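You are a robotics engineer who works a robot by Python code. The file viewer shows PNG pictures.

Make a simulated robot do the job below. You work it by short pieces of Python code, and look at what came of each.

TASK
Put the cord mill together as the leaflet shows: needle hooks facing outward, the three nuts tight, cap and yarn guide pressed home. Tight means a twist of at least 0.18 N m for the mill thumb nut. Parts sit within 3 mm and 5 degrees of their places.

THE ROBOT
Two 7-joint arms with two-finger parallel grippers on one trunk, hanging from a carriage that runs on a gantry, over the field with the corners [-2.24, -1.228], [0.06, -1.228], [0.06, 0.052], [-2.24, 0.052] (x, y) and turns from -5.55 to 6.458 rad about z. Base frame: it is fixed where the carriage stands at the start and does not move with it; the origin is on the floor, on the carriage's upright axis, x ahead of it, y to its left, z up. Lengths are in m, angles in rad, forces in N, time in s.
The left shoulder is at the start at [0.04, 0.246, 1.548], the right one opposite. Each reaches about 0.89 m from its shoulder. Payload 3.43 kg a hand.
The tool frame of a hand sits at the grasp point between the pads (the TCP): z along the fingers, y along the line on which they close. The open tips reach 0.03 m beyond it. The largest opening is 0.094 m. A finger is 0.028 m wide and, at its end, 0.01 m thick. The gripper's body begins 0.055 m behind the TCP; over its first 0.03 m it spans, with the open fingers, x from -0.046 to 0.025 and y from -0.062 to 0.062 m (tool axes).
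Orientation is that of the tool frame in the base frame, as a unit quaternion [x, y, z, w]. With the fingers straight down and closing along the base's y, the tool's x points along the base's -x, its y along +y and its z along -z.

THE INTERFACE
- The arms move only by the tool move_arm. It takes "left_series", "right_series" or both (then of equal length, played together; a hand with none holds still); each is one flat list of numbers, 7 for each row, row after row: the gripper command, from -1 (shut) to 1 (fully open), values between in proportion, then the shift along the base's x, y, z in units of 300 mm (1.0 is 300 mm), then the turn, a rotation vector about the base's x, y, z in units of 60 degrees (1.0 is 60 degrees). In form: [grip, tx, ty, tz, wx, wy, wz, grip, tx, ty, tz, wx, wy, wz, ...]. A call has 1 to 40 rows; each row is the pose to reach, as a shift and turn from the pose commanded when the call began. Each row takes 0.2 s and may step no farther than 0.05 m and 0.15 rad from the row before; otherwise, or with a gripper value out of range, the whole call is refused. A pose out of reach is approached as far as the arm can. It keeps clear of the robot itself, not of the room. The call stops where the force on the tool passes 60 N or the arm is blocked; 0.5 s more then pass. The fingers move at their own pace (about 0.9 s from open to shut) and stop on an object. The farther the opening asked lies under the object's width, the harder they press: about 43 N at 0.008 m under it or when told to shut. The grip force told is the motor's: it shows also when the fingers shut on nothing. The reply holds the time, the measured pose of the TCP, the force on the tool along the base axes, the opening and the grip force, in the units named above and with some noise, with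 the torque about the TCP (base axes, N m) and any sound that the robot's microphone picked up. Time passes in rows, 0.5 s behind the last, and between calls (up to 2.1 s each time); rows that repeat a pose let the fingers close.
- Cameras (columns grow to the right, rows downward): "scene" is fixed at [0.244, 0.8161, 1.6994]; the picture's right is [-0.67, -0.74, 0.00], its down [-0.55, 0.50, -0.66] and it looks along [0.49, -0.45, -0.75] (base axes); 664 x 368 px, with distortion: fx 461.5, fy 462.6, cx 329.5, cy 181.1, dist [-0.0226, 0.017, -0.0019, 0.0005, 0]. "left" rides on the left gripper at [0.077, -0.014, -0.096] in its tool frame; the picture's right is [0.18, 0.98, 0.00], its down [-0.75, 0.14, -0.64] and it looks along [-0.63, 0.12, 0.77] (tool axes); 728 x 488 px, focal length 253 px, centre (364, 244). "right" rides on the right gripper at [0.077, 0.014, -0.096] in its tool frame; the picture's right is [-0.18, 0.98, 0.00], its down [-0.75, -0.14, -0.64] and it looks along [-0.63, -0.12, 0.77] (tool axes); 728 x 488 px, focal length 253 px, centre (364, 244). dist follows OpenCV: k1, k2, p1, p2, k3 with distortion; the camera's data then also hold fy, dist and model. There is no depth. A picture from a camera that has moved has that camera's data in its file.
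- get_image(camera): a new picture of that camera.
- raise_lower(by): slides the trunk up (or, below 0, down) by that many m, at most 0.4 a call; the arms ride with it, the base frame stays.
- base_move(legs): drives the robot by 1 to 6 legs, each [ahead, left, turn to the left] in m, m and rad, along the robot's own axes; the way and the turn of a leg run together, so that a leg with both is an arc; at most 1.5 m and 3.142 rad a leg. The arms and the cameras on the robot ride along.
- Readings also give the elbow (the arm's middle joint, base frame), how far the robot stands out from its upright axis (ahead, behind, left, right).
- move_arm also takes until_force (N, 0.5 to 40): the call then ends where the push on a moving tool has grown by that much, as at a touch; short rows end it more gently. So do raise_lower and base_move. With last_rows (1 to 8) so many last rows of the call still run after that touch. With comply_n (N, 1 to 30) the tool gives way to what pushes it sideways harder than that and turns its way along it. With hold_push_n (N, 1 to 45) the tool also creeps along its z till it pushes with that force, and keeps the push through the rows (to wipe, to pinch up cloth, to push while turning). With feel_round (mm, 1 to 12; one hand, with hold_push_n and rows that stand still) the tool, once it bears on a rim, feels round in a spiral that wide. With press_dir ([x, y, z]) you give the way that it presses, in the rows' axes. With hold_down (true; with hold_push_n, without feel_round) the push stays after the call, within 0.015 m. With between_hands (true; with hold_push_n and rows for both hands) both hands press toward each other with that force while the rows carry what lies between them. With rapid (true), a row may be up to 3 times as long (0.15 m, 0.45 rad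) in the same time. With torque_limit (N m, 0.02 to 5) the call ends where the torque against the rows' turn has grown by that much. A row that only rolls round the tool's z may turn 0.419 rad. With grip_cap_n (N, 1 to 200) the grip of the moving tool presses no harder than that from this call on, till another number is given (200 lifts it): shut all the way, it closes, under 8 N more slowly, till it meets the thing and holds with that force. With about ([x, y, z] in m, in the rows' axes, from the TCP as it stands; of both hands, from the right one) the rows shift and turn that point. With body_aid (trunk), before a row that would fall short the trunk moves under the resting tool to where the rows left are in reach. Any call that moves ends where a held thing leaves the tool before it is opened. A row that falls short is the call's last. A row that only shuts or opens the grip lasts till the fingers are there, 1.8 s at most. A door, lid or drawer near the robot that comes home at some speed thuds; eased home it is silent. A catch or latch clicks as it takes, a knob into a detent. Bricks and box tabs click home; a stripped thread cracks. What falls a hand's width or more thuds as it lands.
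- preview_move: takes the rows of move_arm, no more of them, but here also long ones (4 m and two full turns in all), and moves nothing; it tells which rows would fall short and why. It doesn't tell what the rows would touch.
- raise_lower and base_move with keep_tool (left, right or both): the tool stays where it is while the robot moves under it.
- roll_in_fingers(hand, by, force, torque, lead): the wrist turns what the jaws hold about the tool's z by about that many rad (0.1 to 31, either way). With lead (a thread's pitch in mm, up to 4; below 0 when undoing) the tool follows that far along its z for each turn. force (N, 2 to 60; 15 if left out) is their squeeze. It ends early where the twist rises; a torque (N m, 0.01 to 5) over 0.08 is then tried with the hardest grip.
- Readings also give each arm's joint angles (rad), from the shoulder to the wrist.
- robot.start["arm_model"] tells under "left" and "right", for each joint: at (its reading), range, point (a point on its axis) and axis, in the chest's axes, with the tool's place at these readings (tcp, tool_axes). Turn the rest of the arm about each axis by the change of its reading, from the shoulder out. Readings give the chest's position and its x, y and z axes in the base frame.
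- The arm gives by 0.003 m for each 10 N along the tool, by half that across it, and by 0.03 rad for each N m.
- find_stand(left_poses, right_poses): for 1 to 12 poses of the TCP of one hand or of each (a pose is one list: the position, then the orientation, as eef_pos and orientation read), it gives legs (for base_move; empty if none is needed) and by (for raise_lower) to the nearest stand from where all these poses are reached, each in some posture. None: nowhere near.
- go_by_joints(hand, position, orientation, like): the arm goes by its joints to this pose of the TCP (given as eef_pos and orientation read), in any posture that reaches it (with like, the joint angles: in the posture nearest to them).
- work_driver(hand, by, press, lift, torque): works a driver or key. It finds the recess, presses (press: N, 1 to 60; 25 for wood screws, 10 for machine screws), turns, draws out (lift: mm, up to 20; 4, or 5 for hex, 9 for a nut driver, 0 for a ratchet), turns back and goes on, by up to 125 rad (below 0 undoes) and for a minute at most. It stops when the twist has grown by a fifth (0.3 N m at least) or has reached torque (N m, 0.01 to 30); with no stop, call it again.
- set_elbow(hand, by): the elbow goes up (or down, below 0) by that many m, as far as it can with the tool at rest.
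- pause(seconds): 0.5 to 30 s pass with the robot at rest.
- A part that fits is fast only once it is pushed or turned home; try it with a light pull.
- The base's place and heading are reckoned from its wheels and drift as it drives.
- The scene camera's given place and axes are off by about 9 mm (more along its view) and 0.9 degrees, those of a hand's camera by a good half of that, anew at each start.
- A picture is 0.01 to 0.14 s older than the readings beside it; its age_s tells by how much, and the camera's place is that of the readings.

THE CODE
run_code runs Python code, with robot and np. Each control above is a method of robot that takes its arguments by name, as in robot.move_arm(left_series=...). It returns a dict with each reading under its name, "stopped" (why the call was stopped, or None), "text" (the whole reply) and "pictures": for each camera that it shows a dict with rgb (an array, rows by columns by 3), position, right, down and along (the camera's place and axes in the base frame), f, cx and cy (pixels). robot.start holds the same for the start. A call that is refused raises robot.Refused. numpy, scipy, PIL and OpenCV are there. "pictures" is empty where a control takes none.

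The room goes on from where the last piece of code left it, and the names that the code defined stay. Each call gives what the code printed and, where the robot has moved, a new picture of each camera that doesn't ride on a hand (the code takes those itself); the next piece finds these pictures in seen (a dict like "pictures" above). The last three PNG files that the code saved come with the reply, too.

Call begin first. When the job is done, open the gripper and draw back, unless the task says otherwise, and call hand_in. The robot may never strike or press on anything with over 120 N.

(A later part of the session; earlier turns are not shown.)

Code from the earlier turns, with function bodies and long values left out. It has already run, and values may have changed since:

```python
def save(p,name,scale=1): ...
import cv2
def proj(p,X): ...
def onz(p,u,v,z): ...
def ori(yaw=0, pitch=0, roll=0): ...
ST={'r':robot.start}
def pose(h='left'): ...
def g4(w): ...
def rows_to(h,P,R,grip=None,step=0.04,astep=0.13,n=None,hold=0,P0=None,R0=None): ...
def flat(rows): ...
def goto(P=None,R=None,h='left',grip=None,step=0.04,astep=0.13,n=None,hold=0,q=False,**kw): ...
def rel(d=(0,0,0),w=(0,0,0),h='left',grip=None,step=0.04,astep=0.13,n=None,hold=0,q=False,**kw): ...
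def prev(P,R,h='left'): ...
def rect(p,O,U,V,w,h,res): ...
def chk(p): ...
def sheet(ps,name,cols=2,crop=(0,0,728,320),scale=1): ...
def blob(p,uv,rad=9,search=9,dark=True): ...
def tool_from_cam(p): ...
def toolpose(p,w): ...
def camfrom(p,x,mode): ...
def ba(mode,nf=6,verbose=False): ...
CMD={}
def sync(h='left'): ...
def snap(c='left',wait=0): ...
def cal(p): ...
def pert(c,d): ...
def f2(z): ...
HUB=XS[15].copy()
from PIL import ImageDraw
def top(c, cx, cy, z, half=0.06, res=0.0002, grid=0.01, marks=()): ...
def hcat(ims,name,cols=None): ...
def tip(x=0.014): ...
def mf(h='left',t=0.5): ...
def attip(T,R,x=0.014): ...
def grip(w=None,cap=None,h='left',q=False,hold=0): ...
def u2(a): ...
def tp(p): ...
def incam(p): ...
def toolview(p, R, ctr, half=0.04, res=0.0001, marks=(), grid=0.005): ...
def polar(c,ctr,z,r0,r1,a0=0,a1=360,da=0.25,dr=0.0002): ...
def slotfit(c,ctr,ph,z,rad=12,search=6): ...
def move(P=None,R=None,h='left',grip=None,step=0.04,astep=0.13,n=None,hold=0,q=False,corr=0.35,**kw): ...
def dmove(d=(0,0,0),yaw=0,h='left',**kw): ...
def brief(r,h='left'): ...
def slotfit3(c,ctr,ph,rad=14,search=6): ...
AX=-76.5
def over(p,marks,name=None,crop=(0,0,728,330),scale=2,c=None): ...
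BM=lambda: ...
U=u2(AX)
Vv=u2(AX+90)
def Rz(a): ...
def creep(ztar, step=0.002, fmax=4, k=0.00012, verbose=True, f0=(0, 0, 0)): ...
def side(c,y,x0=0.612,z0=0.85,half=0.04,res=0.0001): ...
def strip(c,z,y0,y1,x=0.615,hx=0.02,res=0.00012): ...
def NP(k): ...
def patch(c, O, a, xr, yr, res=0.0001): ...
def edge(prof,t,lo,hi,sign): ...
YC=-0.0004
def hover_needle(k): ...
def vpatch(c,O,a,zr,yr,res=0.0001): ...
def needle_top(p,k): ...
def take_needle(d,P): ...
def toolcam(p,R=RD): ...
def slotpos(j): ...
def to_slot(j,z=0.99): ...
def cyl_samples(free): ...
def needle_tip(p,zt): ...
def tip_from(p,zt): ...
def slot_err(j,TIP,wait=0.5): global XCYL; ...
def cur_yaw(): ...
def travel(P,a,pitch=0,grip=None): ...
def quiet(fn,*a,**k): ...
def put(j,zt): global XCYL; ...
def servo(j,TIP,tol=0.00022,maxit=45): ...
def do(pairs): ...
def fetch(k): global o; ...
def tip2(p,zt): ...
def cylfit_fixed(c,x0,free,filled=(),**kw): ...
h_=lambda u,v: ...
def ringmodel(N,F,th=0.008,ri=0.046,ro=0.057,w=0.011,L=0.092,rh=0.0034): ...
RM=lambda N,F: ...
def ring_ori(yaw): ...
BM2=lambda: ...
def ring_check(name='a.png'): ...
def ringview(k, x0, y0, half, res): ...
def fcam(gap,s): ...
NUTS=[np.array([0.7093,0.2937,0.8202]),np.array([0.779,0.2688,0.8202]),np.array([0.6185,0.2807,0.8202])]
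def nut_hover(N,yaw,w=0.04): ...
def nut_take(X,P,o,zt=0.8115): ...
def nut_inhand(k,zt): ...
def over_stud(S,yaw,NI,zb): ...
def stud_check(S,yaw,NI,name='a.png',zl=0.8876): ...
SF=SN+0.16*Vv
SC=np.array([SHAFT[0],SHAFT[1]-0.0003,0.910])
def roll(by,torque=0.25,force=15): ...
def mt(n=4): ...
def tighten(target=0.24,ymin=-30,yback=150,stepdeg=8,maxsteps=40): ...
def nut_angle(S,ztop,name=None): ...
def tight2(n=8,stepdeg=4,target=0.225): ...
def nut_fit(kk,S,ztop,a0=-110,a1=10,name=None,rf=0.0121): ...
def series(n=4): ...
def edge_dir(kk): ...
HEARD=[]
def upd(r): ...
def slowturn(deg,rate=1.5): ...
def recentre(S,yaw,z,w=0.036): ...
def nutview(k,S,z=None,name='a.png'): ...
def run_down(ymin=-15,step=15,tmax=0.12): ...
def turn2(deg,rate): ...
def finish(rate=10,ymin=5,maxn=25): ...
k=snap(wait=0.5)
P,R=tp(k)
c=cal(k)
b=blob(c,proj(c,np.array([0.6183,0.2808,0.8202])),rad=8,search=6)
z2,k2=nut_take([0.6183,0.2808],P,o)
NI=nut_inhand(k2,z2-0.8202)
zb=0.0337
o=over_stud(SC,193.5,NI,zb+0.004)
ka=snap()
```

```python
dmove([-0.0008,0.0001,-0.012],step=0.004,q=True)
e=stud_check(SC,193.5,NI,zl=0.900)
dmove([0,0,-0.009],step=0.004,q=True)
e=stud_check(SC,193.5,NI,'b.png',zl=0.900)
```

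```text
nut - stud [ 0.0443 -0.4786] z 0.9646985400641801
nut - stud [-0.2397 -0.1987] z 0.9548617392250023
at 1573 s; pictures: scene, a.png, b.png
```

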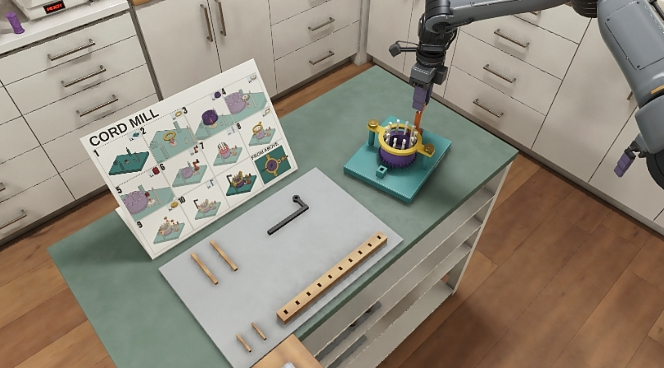

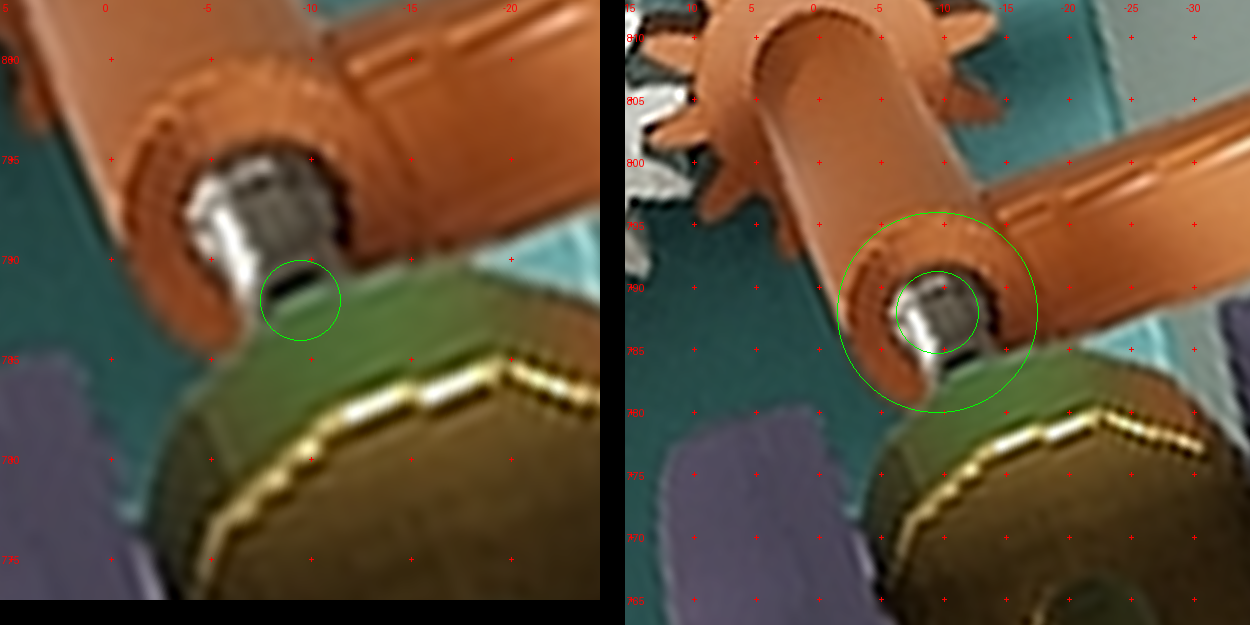

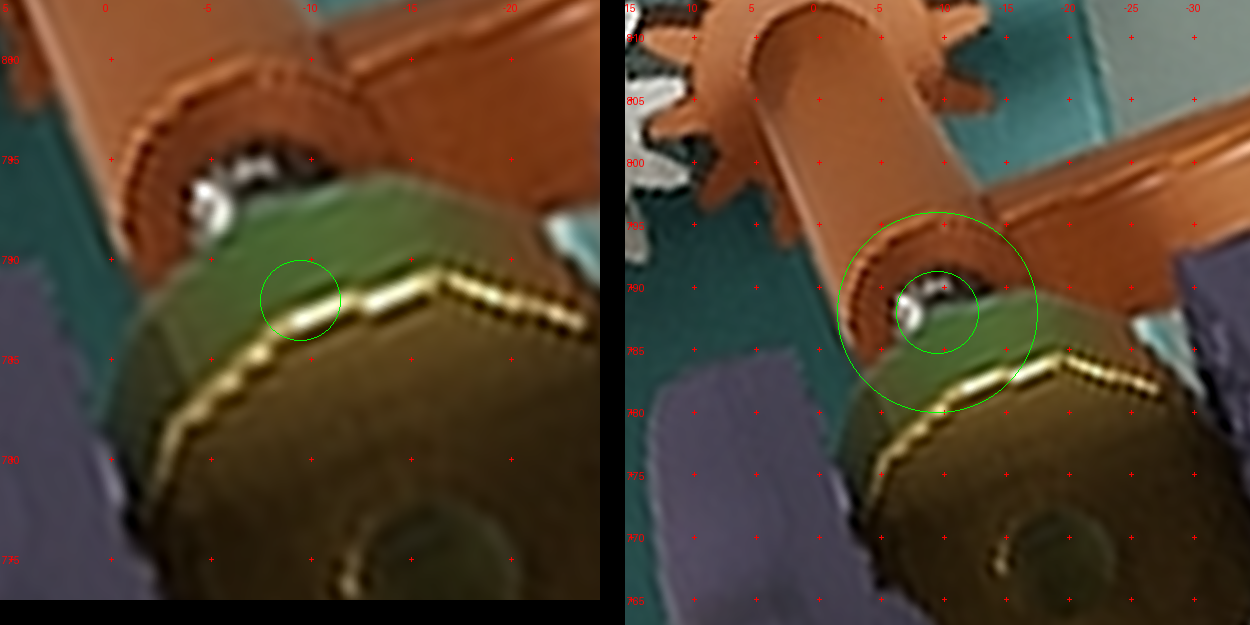

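```python
dmove([0.0001,0.0001,-0.008],step=0.003,q=True)
ok,F=creep(0.9325,step=0.0015,fmax=3.5)
k=snap();save(k,'cur.png',1.5);nutview(k,SC,z=tp(k)[0][2]-0.0216)
```

```text
z 0.9456 [-0.3  0.1 -0.2] [0.02, -0.01, 0.01] 
  z 0.9448 [ 0.4 -0.1 -0.7] [0.01, 0.0, 0.0] 
  z 0.9420 [ 0.1 -0.  -0.6] [0.02, 0.01, 0.02] 
  z 0.9415 [-0.1  0.2 -0.3] [0.0, 0.02, 0.02] 
  z 0.9397 [ 0.3 -0.3 -0.4] [0.01, 0.04, -0.01] 
  z 0.9378 [ 0.1 -0.4 -0.5] [0.01, -0.01, 0.0] 
  z 0.9382 [-0.2  0.6 -0.3] [0.02, -0.01, 0.06] 
  z 0.9380 [-2.   0.1  5.1] [0.06, 0.02, 0.02]
at 1579 s; pictures: scene, cur.png, a.png
```

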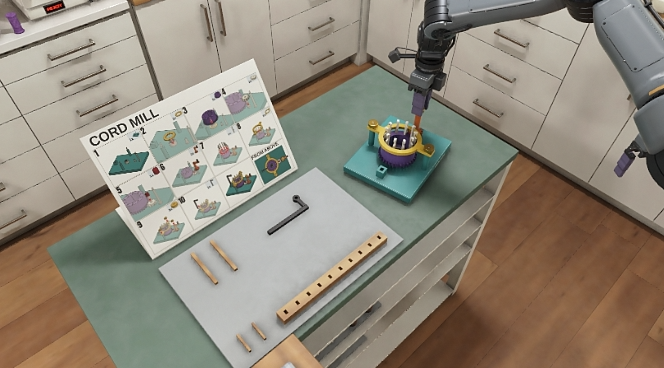

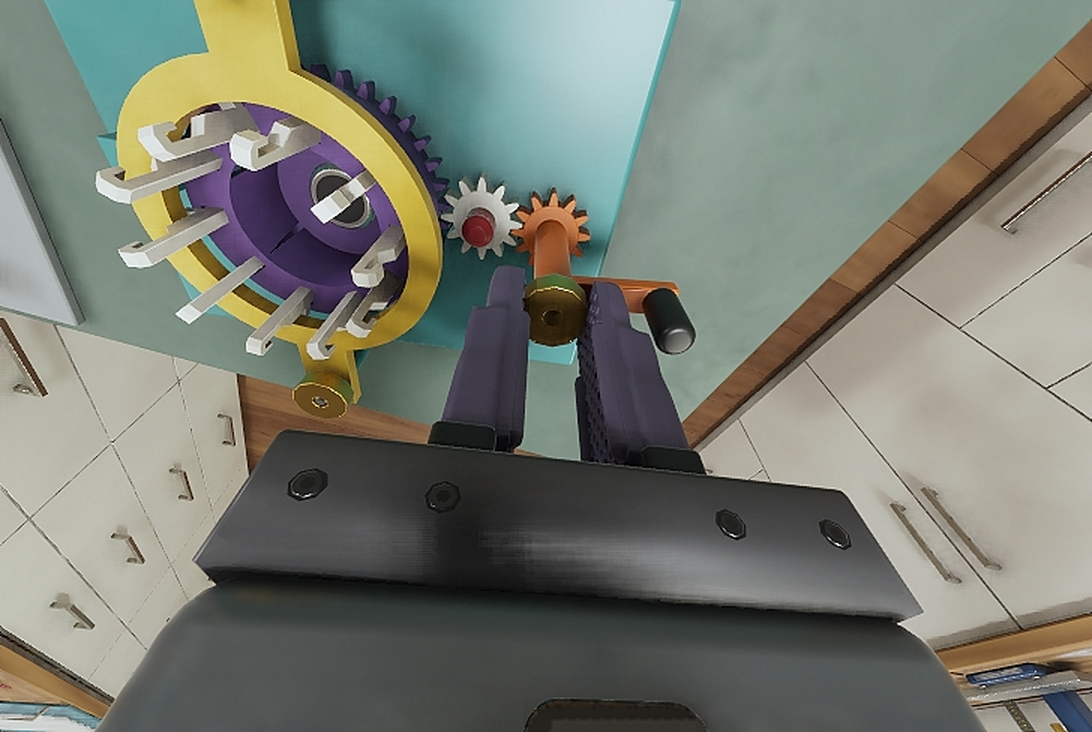

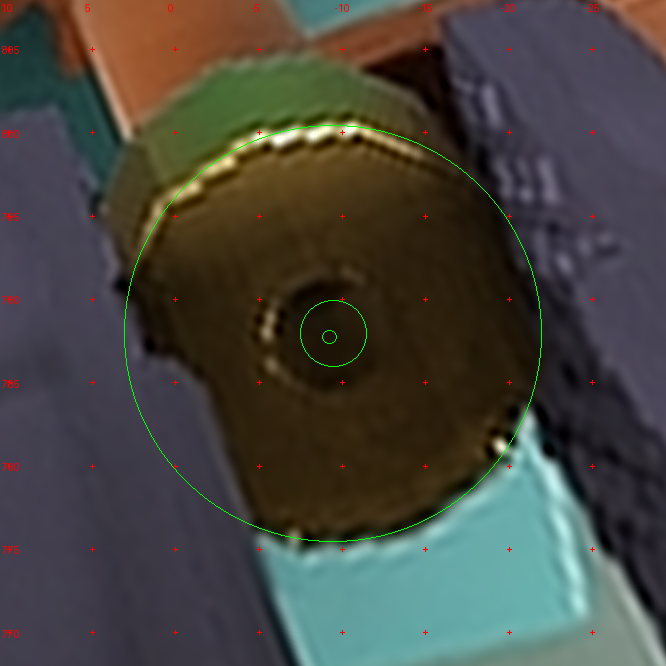

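```python
def stroke(ymin=-15,step=30,tmax=0.13,fz=1.0,verbose=False):
    mx=0;ts=[]
    while cur_yaw()-step>=ymin-0.5:
        r=dmove([0,0,-0.001*step/360],yaw=-step,n=max(2,int(np.ceil(step/7.5))),hold=2,q=True);t=r['left_wrist_torque'][2];F_=np.array(r['left_mean force']);ts.append(t)
        mx=max(mx,np.linalg.norm(F_))
        if verbose: print('  yaw %.0f Tz %.2f'%(cur_yaw(),t),F_.round(1),r['left_finger_gap'],r['left_eef_pos'][2])
        G_=F_-np.array([0,0,fz])
        if np.linalg.norm(G_)>1.8: dmove(G_*np.array([0.00012,0.00012,0.00015]),n=1,q=True)
        if t>tmax or r['stopped'] or HEARD: print('  rise at yaw',cur_yaw(),ts);return True
    print('  stroke done, Tz',ts,'maxF %.1f'%mx,'z',r['left_eef_pos'][2],'gap',r['left_finger_gap']);return False
dmove([-0.0002,0,0.0004],n=1,q=True)
stroke(-16.5,verbose=True)
k=snap();save(k,'cur.png',1.5);nutview(k,SC,z=tp(k)[0][2]-0.0216)
```

```text
yaw 164 Tz 0.02 [1.  1.6 2.4] 0.023 0.9379
  yaw 134 Tz 0.03 [-1.6  1.9  1.1] 0.023 0.9378
  yaw 104 Tz 0.02 [ 0.5  0.5 -0.1] 0.023 0.938
  yaw 74 Tz 0.03 [ 1.8  1.7 -0.9] 0.023 0.9379
  yaw 44 Tz -0.01 [-0.9  0.4  3.6] 0.023 0.9378
  yaw 14 Tz 0.01 [ 1.5 -1.   2.6] 0.023 0.9377
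  yaw -16 Tz 0.01 [ 2.  -0.7 -1.1] 0.023 0.9376
  stroke done, Tz [0.02, 0.03, 0.02, 0.03, -0.01, 0.01, 0.01] maxF 3.7 z 0.9376 gap 0.023
at 1592 s; pictures: scene, cur.png, a.png
```

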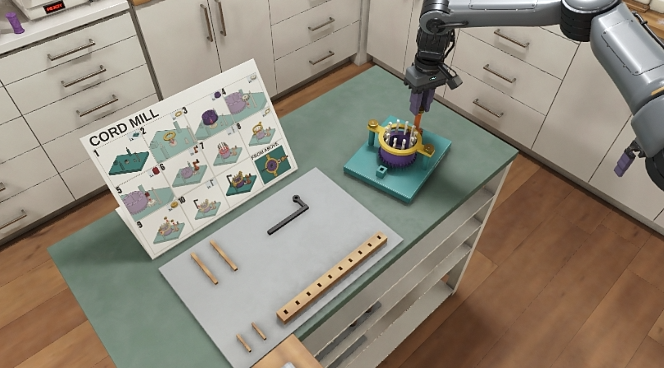

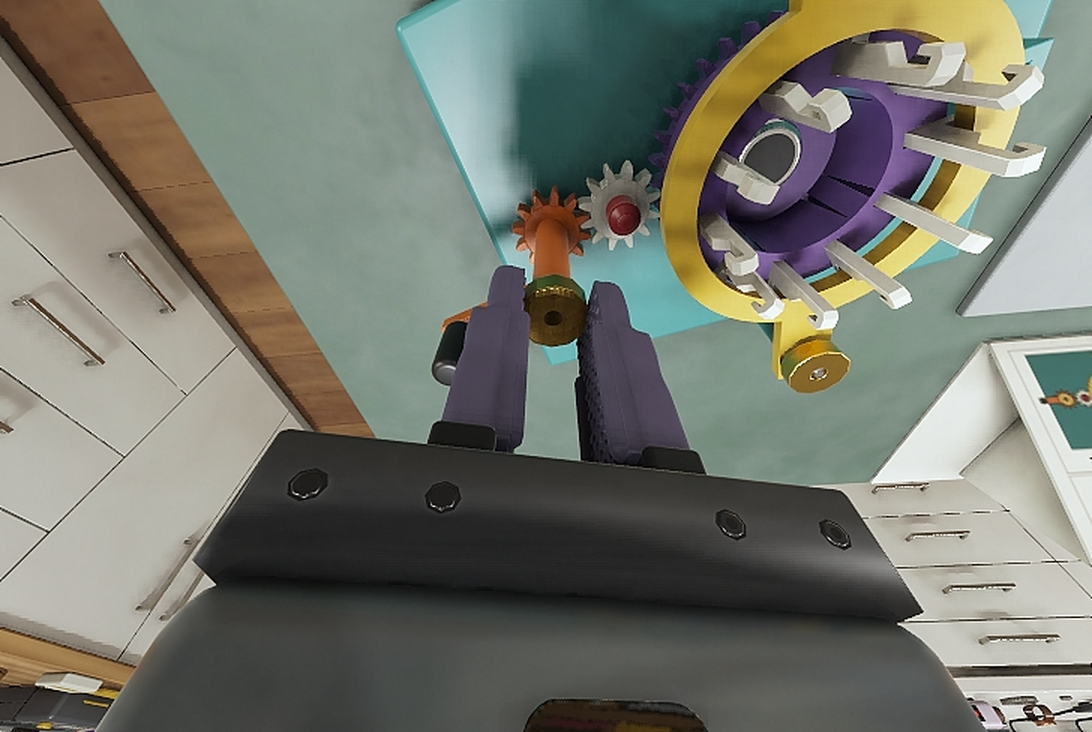

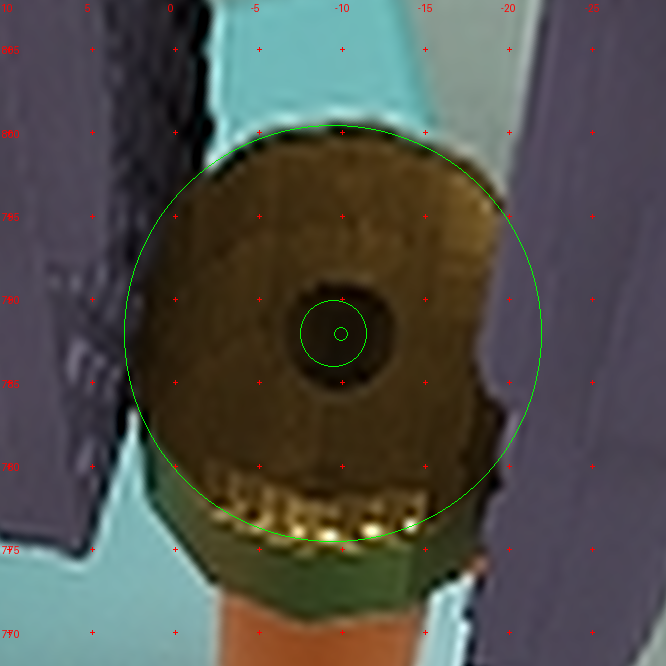

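```python
Z3=CMD['left'][0][2];Y3=cur_yaw();print(Z3,Y3)
grip(0.032,cap=200,q=True);dmove([0,0,0.05],step=0.01,q=True);sync()
travel([0.80,0.02,0.99],13.5)
k=snap(wait=0.5);save(k,'cur.png',1.5);c=cal(k)
def axis_view(k,z,name=None,ctr=None,half=0.07,res=0.0002):
    ctr=HUB if ctr is None else ctr
    im=top(cal(k),ctr[0],ctr[1],z,half=half,res=res,grid=0.01);d=ImageDraw.Draw(im)
    f=lambda q:((ctr[1]+half-q[1])/res,(ctr[0]+half-q[0])/res)
    d.line([f(HUB-0.1*U),f(HUB+0.2*U)],fill=(0,255,0))
    if name: im.save(name)
    return im
hcat([axis_view(k,0.8733,half=0.05,res=0.00015),axis_view(k,0.899,ctr=SC+0.02*U,half=0.05,res=0.00015)],'a.png')
```

```text
0.9365721666666671 -16.40161785287548
at 1596 s; pictures: scene, cur.png, a.png
```

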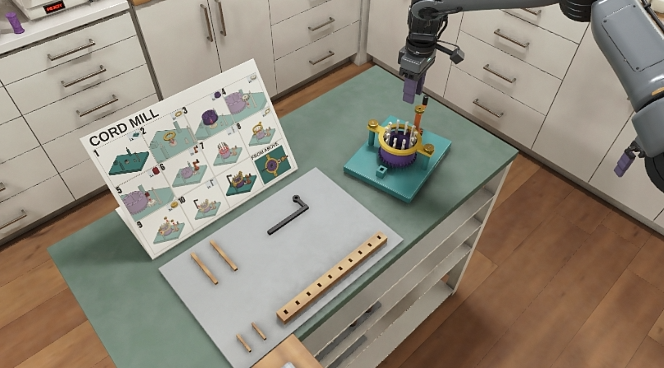

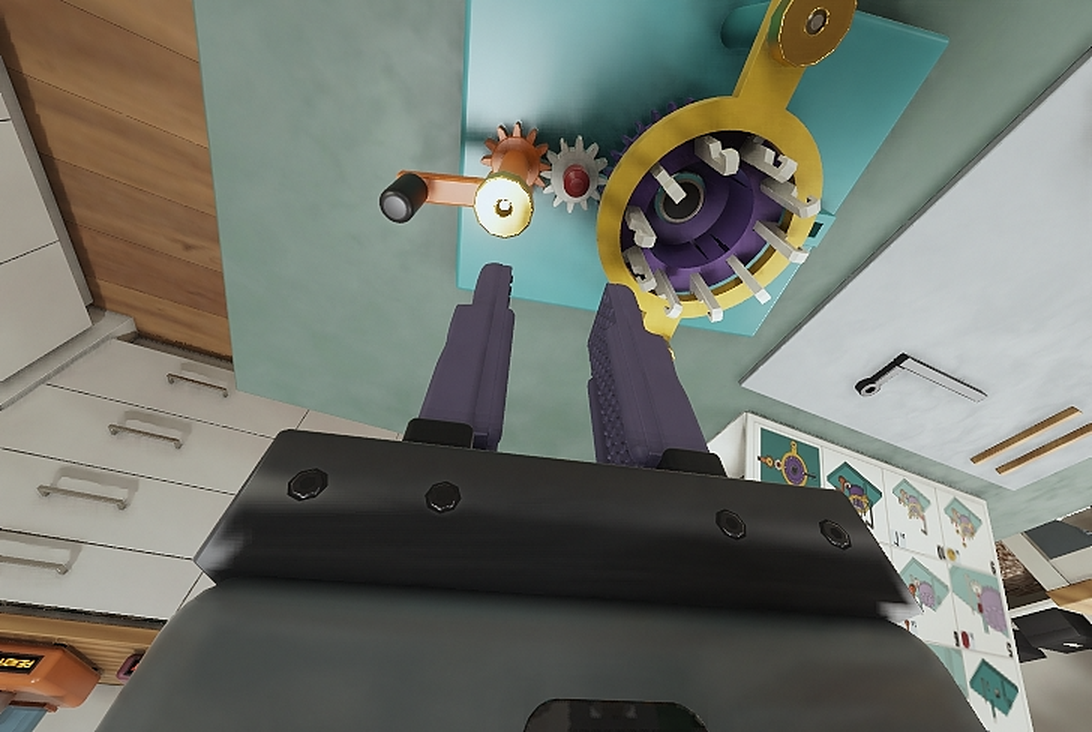

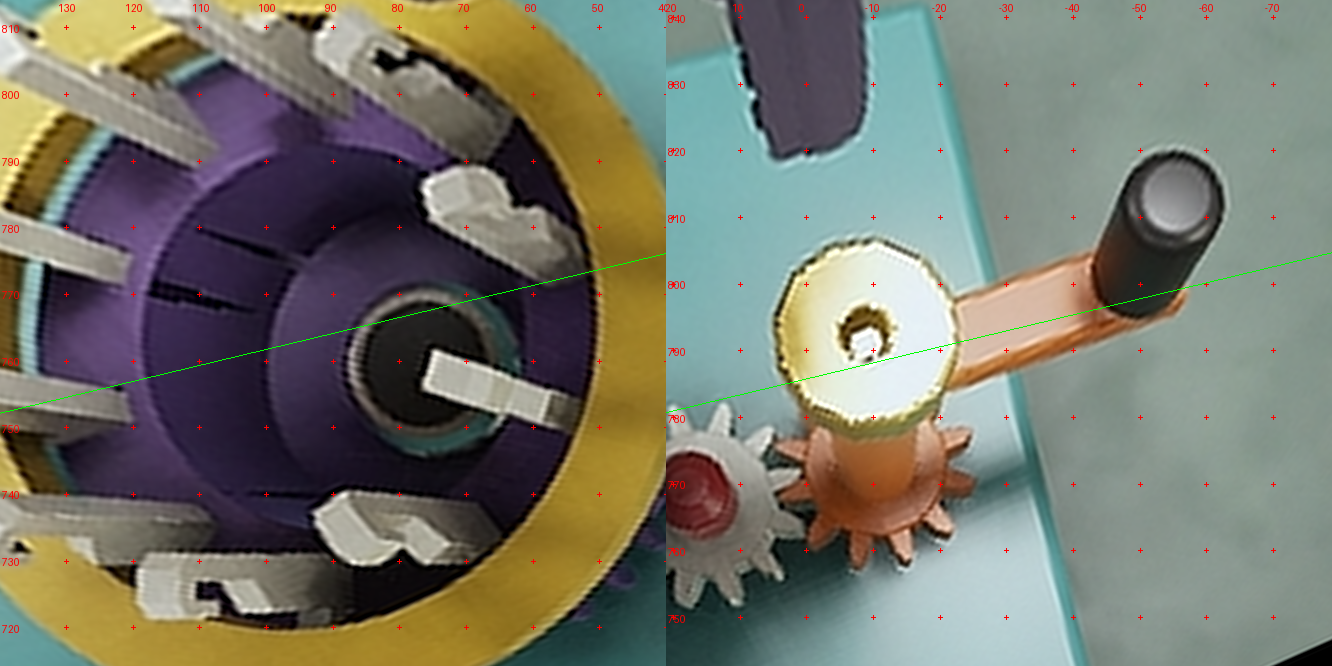

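```python
RK=0.0426
def knob_at(a): return np.array([SC[0],SC[1],0])+RK*u2(a)
def cyl_phase(k,draw=None):
    # needle tops are flat and white: angular profile of whiteness at z of their tops
    c=cal(k);a=np.arange(0,360,0.25);rs=np.arange(0.035,0.0401,0.0005)
    X=np.array([[HUB[:2].tolist()+[0.9152]]])+rs[None,:,None]*np.stack([np.cos(np.radians(a)),np.sin(np.radians(a)),0*a],-1)[:,None,:]
    uv=proj(c,X).astype(np.float32);A=cv2.remap(c['rgb'].astype(np.float32),uv[...,0],uv[...,1],cv2.INTER_LINEAR).min(-1).mean(1)
    if draw:
        im=top(c,HUB[0],HUB[1],0.9152,half=0.05,res=0.00012,grid=0);d=ImageDraw.Draw(im)
        f=lambda q:((HUB[1]+0.05-q[1])/0.00012,(HUB[0]+0.05-q[0])/0.00012)
        for j in range(10): d.line([f(HUB+0.028*u2(AX+36*j)),f(HUB+0.048*u2(AX+36*j))],fill=(255,0,0))
        im.save(draw)
    z=(A*np.exp(1j*np.radians(10*(a-AX)))).sum();return np.degrees(np.angle(z))/10
def look_hub(name='a.png',yaw=13.5,pitch=-25,h=1.075):
    o=ori(yaw,pitch);T=np.array([HUB[0],HUB[1],h])-o@np.array([0.0744,-0.0166,-0.093])
    print('TCP',T,'tip',T+o@[0,0,0.03]);assert (T+o@[0,0,0.03])[2]>0.945
    move(T,o,q=True);k=snap(wait=0.6);print('cyl off %.1f'%cyl_phase(k,name));return k
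k=look_hub(h=1.11);save(k,'cur.png',1.5)
```

```text
TCP [0.7876 0.1127 0.9943] tip [0.7753 0.1097 0.9671]
left P [0.7874 0.0932 0.993 ] ypr [ 13.6 -19.4  -0. ] F [-0.4, 0.2, -0.1] T [0.01, -0.01, -0.03] gap 0.0324 gf 0.1 
    left hand out of reach, approached as far as the arm can: row 4 (row 4: joint 3 at its end (1 is at the shoulder); short by 0.021 m and 0.087 rad)
cyl off 5.3
at 1598 s; pictures: scene, a.png, cur.png
```

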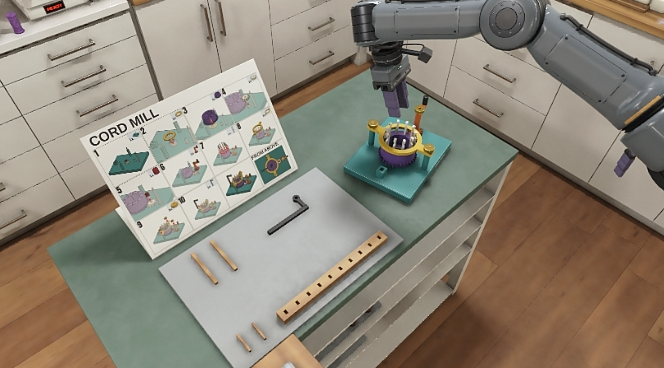

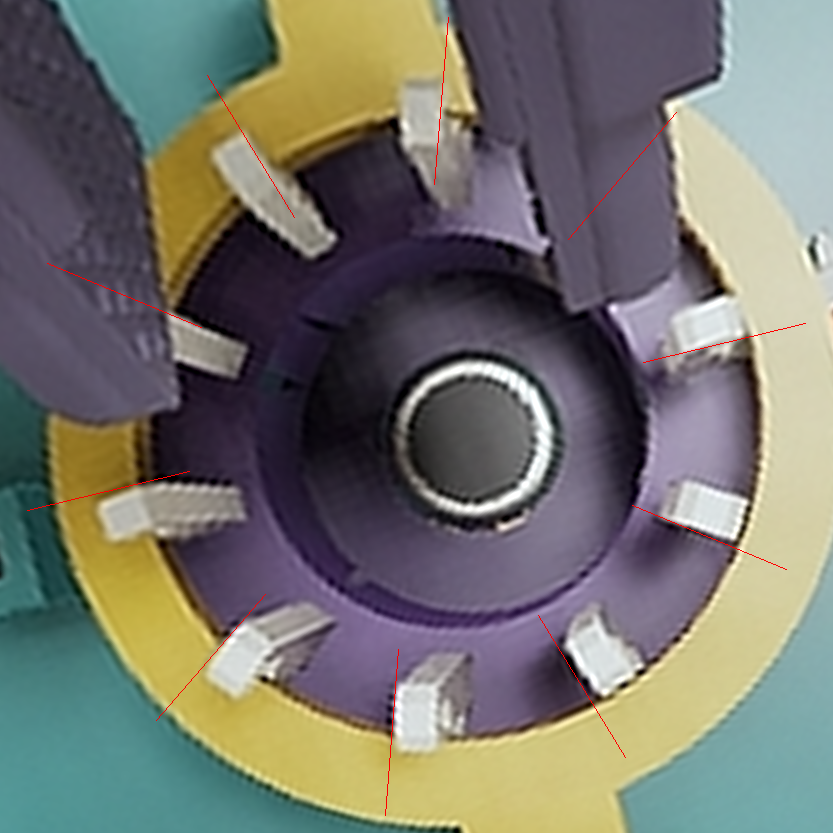

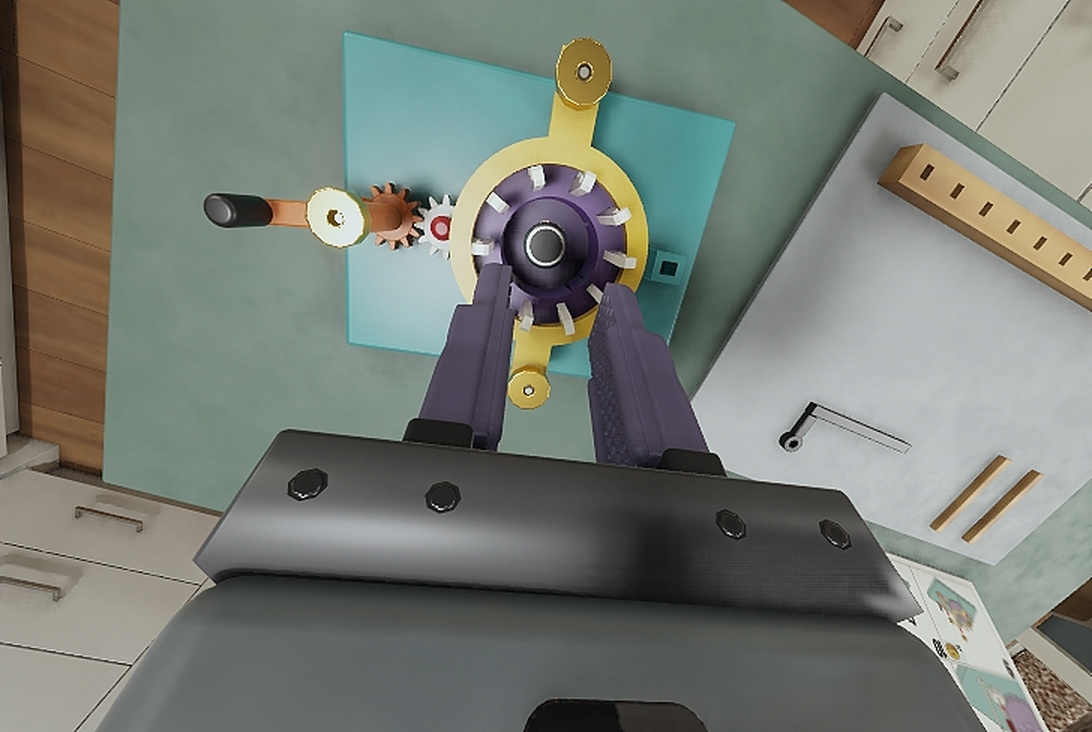

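```python
print(ST['r']['left_joint angles'])
move([0.79,0.06,0.995],ori(13.5,0),q=True)
K0=knob_at(-71.1)
travel([K0[0],K0[1],0.99],103.5,grip=g4(0.03));print(ST['r']['left_joint angles'])
move([K0[0],K0[1],0.962],ori(103.5,0),q=True,step=0.01)
k=snap(wait=0.4);top(cal(k),K0[0],K0[1],0.924,half=0.03,res=0.0001,marks=[(K0[0],K0[1],0.0065),(*tp(k)[0][:2],0.0005)]).save('a.png');save(k,'cur.png',1.5)
```

```text
[1.951, 0.557, 2.541, 0.819, 1.307, 1.168, -1.871]
[1.969, 0.017, 2.276, 1.157, 1.056, 0.639, -0.356]
Traceback (most recent call last):
  File "code134", line 6, in <module>
    k=snap(wait=0.4);top(cal(k),K0[0],K0[1],0.924,half=0.03,res=0.0001,marks=[(K0[0],K0[1],0.0065),(*tp(k)[0][:2],0.0005)]).save('a.png');save(k,'cur.png',1.5)
  File "code14", line 20, in snap
    if wait: upd(robot.pause(seconds=wait))
                 ~~~~~~~~~~~^^^^^^^^^^^^^^
Refused: 0.4 is not a number from 0.5 to 30
at 1603 s; pictures: scene
```

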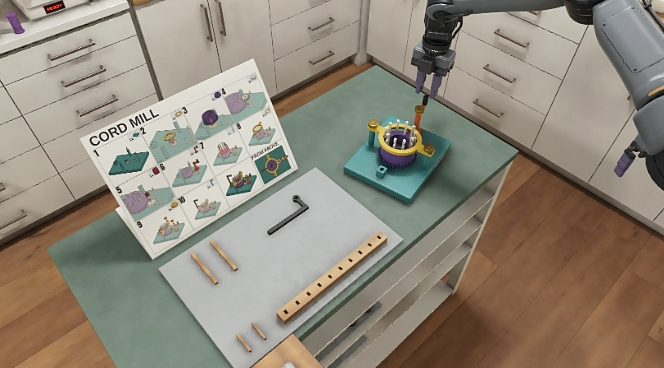

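```python
k=snap(wait=0.5);top(cal(k),K0[0],K0[1],0.924,half=0.03,res=0.0001,marks=[(K0[0],K0[1],0.0065),(*tp(k)[0][:2],0.0005)]).save('a.png');save(k,'cur.png',1.5)
```

```text
at 1603 s; pictures: scene, a.png, cur.png
```

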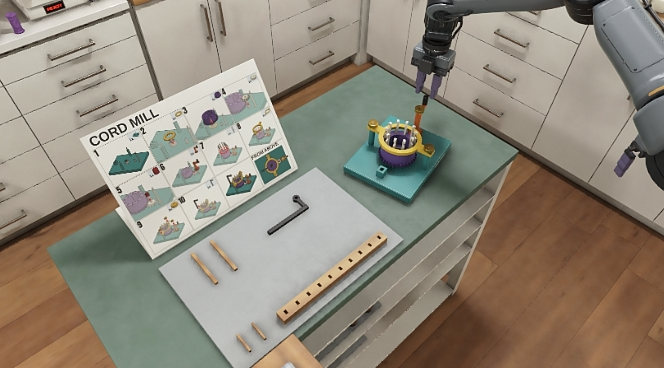

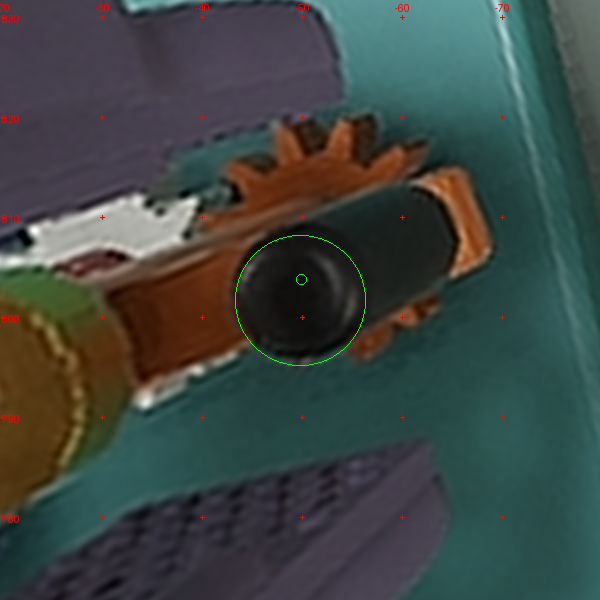

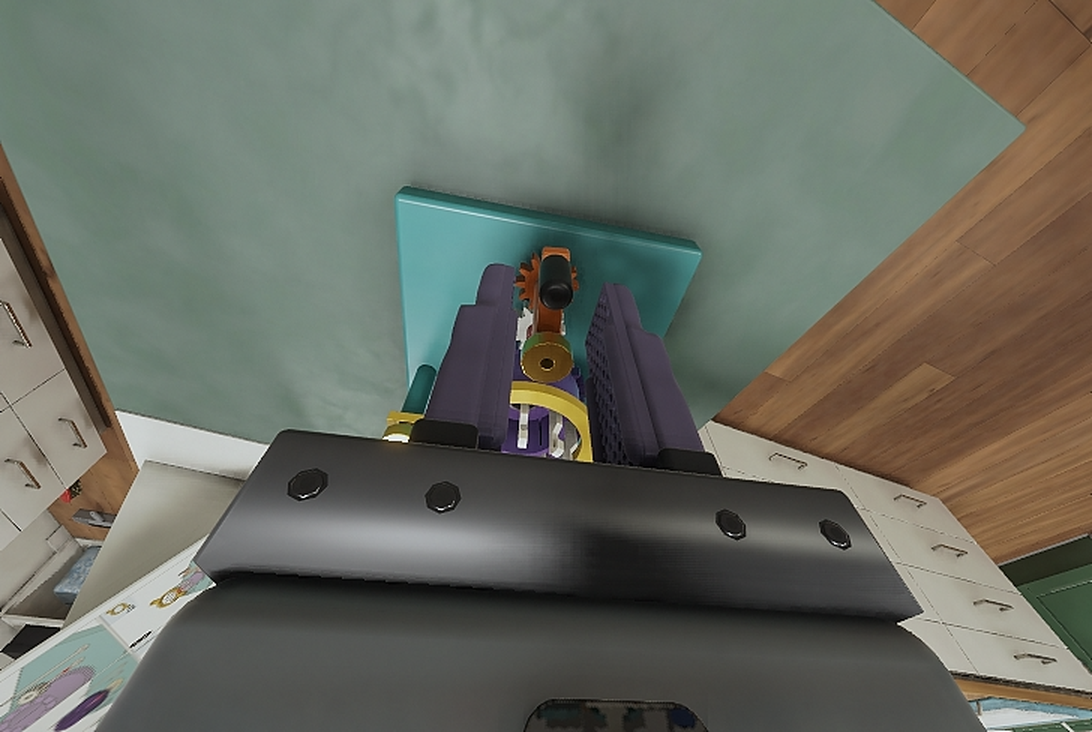

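```python
def knob_push(a,side,z=0.942):
    t=RK*np.sin(np.radians(a-AX))+side*(0.015-0.0063)
    T=np.array([SC[0],SC[1],z])+RK*U+t*Vv-ori(103.5,0)@np.array([0,YC,0])
    r=move(T,ori(103.5,0),step=0.001,until_force=4,q=True);print(r['left_eef_pos'],mf().round(1));return r
def knob_ang(k):
    c=cal(k);im=top(c,*knob_at(AX)[:2],0.924,half=0.03,res=0.0001,marks=[(*knob_at(AX+d)[:2],0.0004) for d in range(-20,21,5)]+[(*knob_at(AX)[:2],0.0065)]);return im
r=move([K0[0],K0[1],0.942],ori(103.5,0),step=0.004,until_force=4,q=True)
knob_push(-87,-1)
k=snap(wait=0.5);ima=knob_ang(k)
dmove(0.004*Vv,q=True);dmove([0,0,0.045],step=0.01,q=True)
def look2(name='b.png'):
    travel([0.7645+0.02,0.09-0.052,1.0],103.5+180-180) if False else None
    o=ori(103.5,0);T=np.array([HUB[0],HUB[1],0])+0.045*(-U)+0.012*Vv;T[2]=1.0
    move(T,o,q=True);k=snap(wait=0.5);print('cyl off %.1f'%cyl_phase(k,name));return k
k=look2();ima.save('a.png');save(k,'cur.png',1.5)
```

```text
[0.7827, -0.054, 0.9427] [ 0.2 -0.1 -0.2]
cyl off 1.5
at 1615 s; pictures: scene, b.png, a.png, cur.png
```

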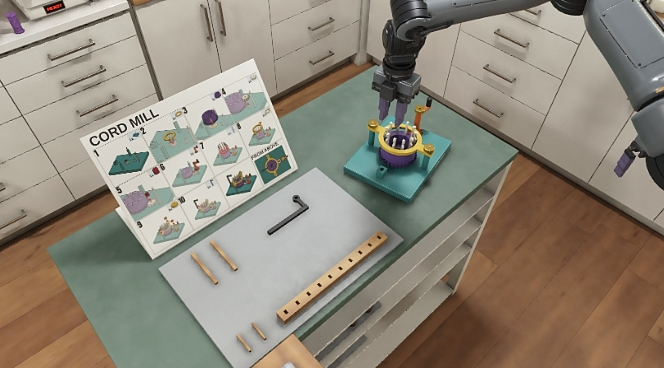

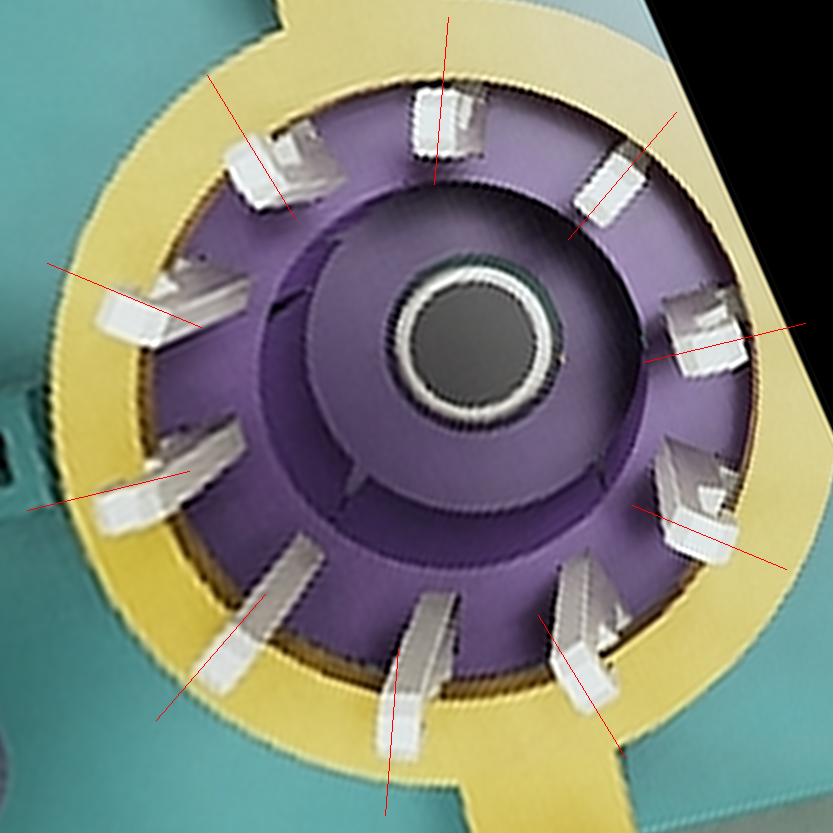

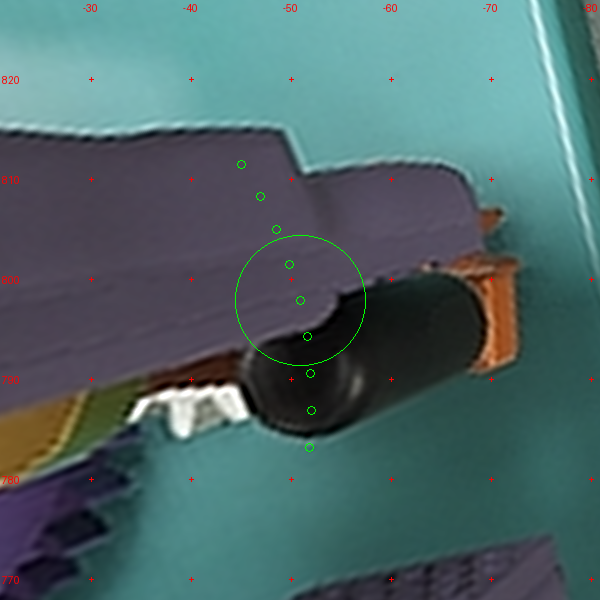

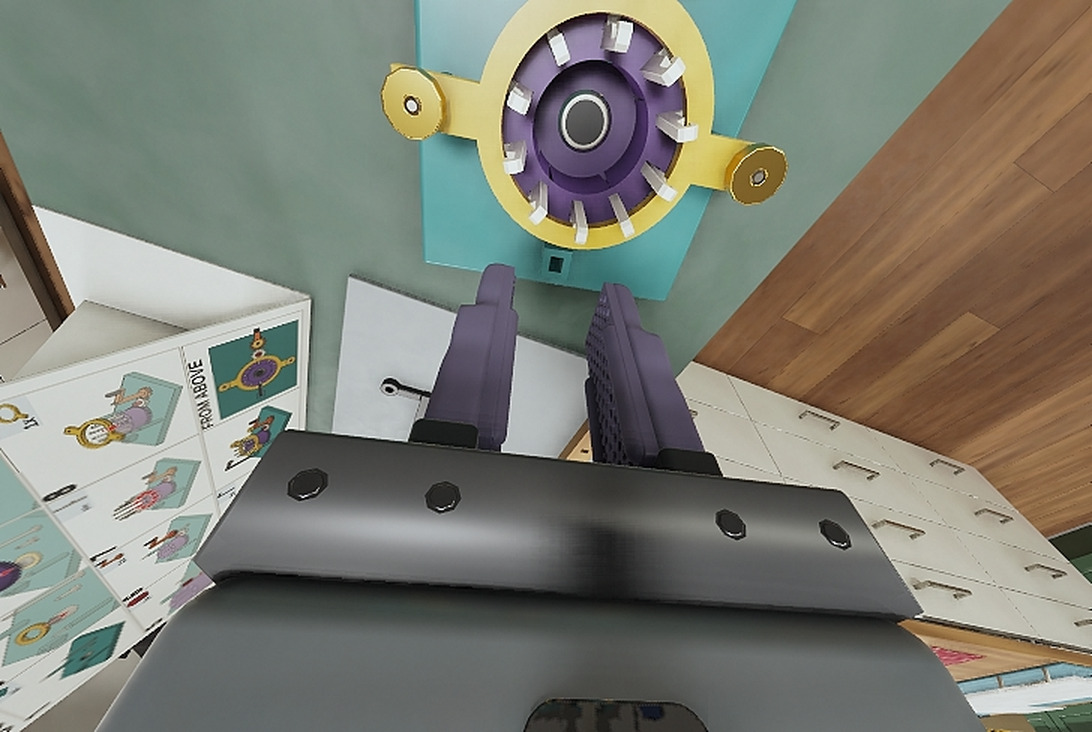

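```python
K1=knob_at(-86.3)
move([K1[0],K1[1],0.995],ori(103.5,0),q=True);move([K1[0],K1[1],0.962],ori(103.5,0),q=True,step=0.01)
r=move([K1[0],K1[1],0.942],ori(103.5,0),step=0.004,until_force=4,q=True)
knob_push(-77.5,+1)
dmove(-0.006*Vv,q=True,step=0.002)
k=snap(wait=0.5);ima=knob_ang(k)
dmove([0,0,0.05],step=0.01,q=True)
k=look2();ima.save('a.png')
```

```text
[0.805, -0.049, 0.9425] [-0.2 -0.1  0.4]
cyl off 1.3
at 1628 s; pictures: scene, b.png, a.png
```

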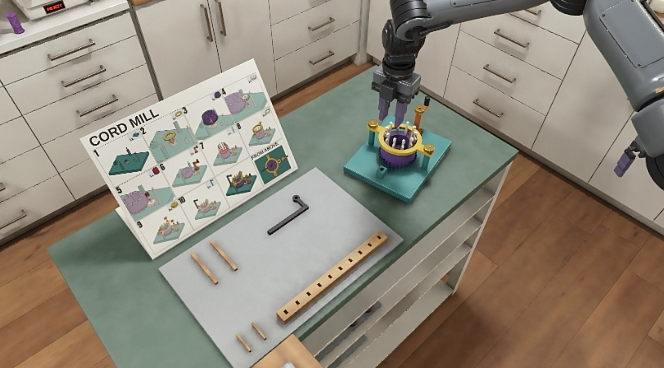

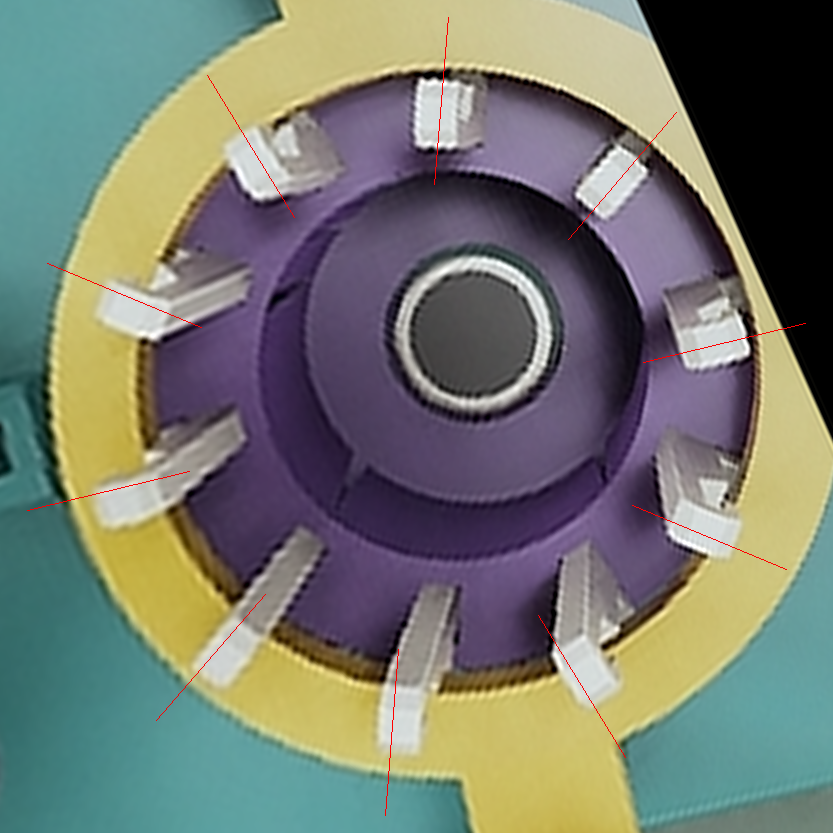

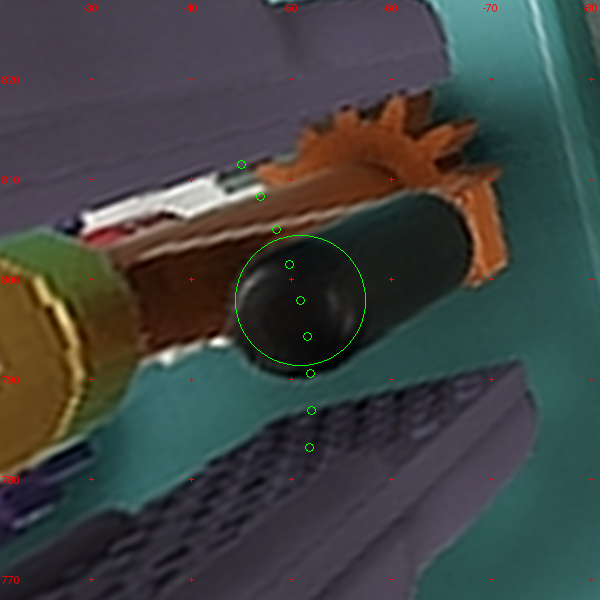

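```python
travel([SC[0],SC[1],0.99],253.6,grip=g4(0.032))
o=ori(253.6,0);T=np.array([SC[0],SC[1],0.958])-o@np.array([0,YC,0]);move(T,o,q=True,step=0.01)
k=snap(wait=0.5);nutview(k,SC,z=0.9158);print(tp(k)[0],ST['r']['left_joint angles'])
```

```text
[ 0.7884 -0.0088  0.9582] [1.967, 0.03, 2.283, 1.309, 0.951, 0.555, 2.087]
at 1635 s; pictures: scene, a.png
```

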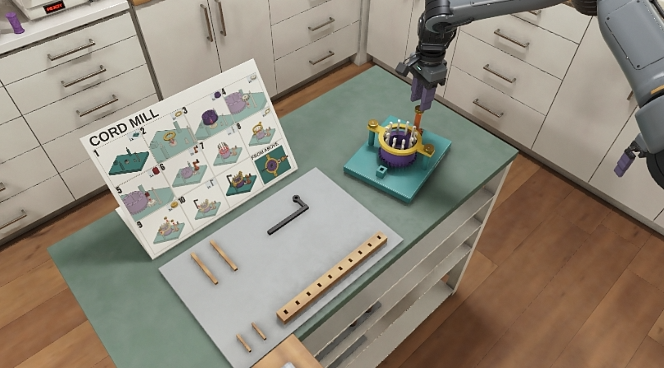

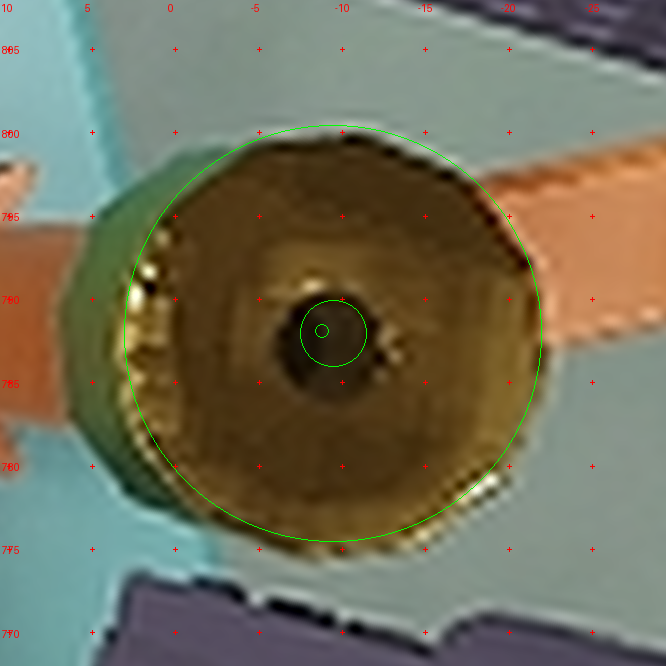

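```python
dmove([-0.0006,-0.0005,0.9372-0.958],step=0.004,until_force=4,q=True)
grip(None,cap=25);print(mf())
def back(deg=270,w=0.031):
    grip(w,cap=200,q=True)
    for i in range(3): dmove(yaw=deg/3,q=True,astep=0.14)
    k=snap(wait=0.5);P_,R_=tp(k);e=(P_+R_@np.array([0,YC,0.022]))[:2]-SC[:2];print('  off',(e*1000).round(1),P_[2].round(4))
    if np.linalg.norm(e)>0.0008: dmove([-e[0]*0.6,-e[1]*0.6,0],q=True)
    return k
if not stroke(-16.5,fz=0):
    k=back();grip(None,cap=25,q=True);stroke(-16.5,fz=0)
k=snap();save(k,'cur.png',1.5);nutview(k,SC,z=tp(k)[0][2]-0.0216)
```

```text
left P [ 0.7875 -0.0105  0.9362] ypr [-106.6    0.2    0.1] F [-2.6, -1.6, 1.5] T [0.05, 0.03, 0.02] gap 0.0232 gf 24.0 
[-1.93 -1.3   0.72]
  stroke done, Tz [0.07, 0.05, 0.02, 0.06, 0.04, 0.05, 0.02, -0.03, 0.05] maxF 4.5 z 0.9364 gap 0.0232
  off [1.9 0.4] 0.9362
  stroke done, Tz [0.0, 0.04, 0.01, 0.0, 0.01, -0.01, -0.02, 0.04, -0.01] maxF 3.3 z 0.9362 gap 0.0232
at 1676 s; pictures: scene, cur.png, a.png
```

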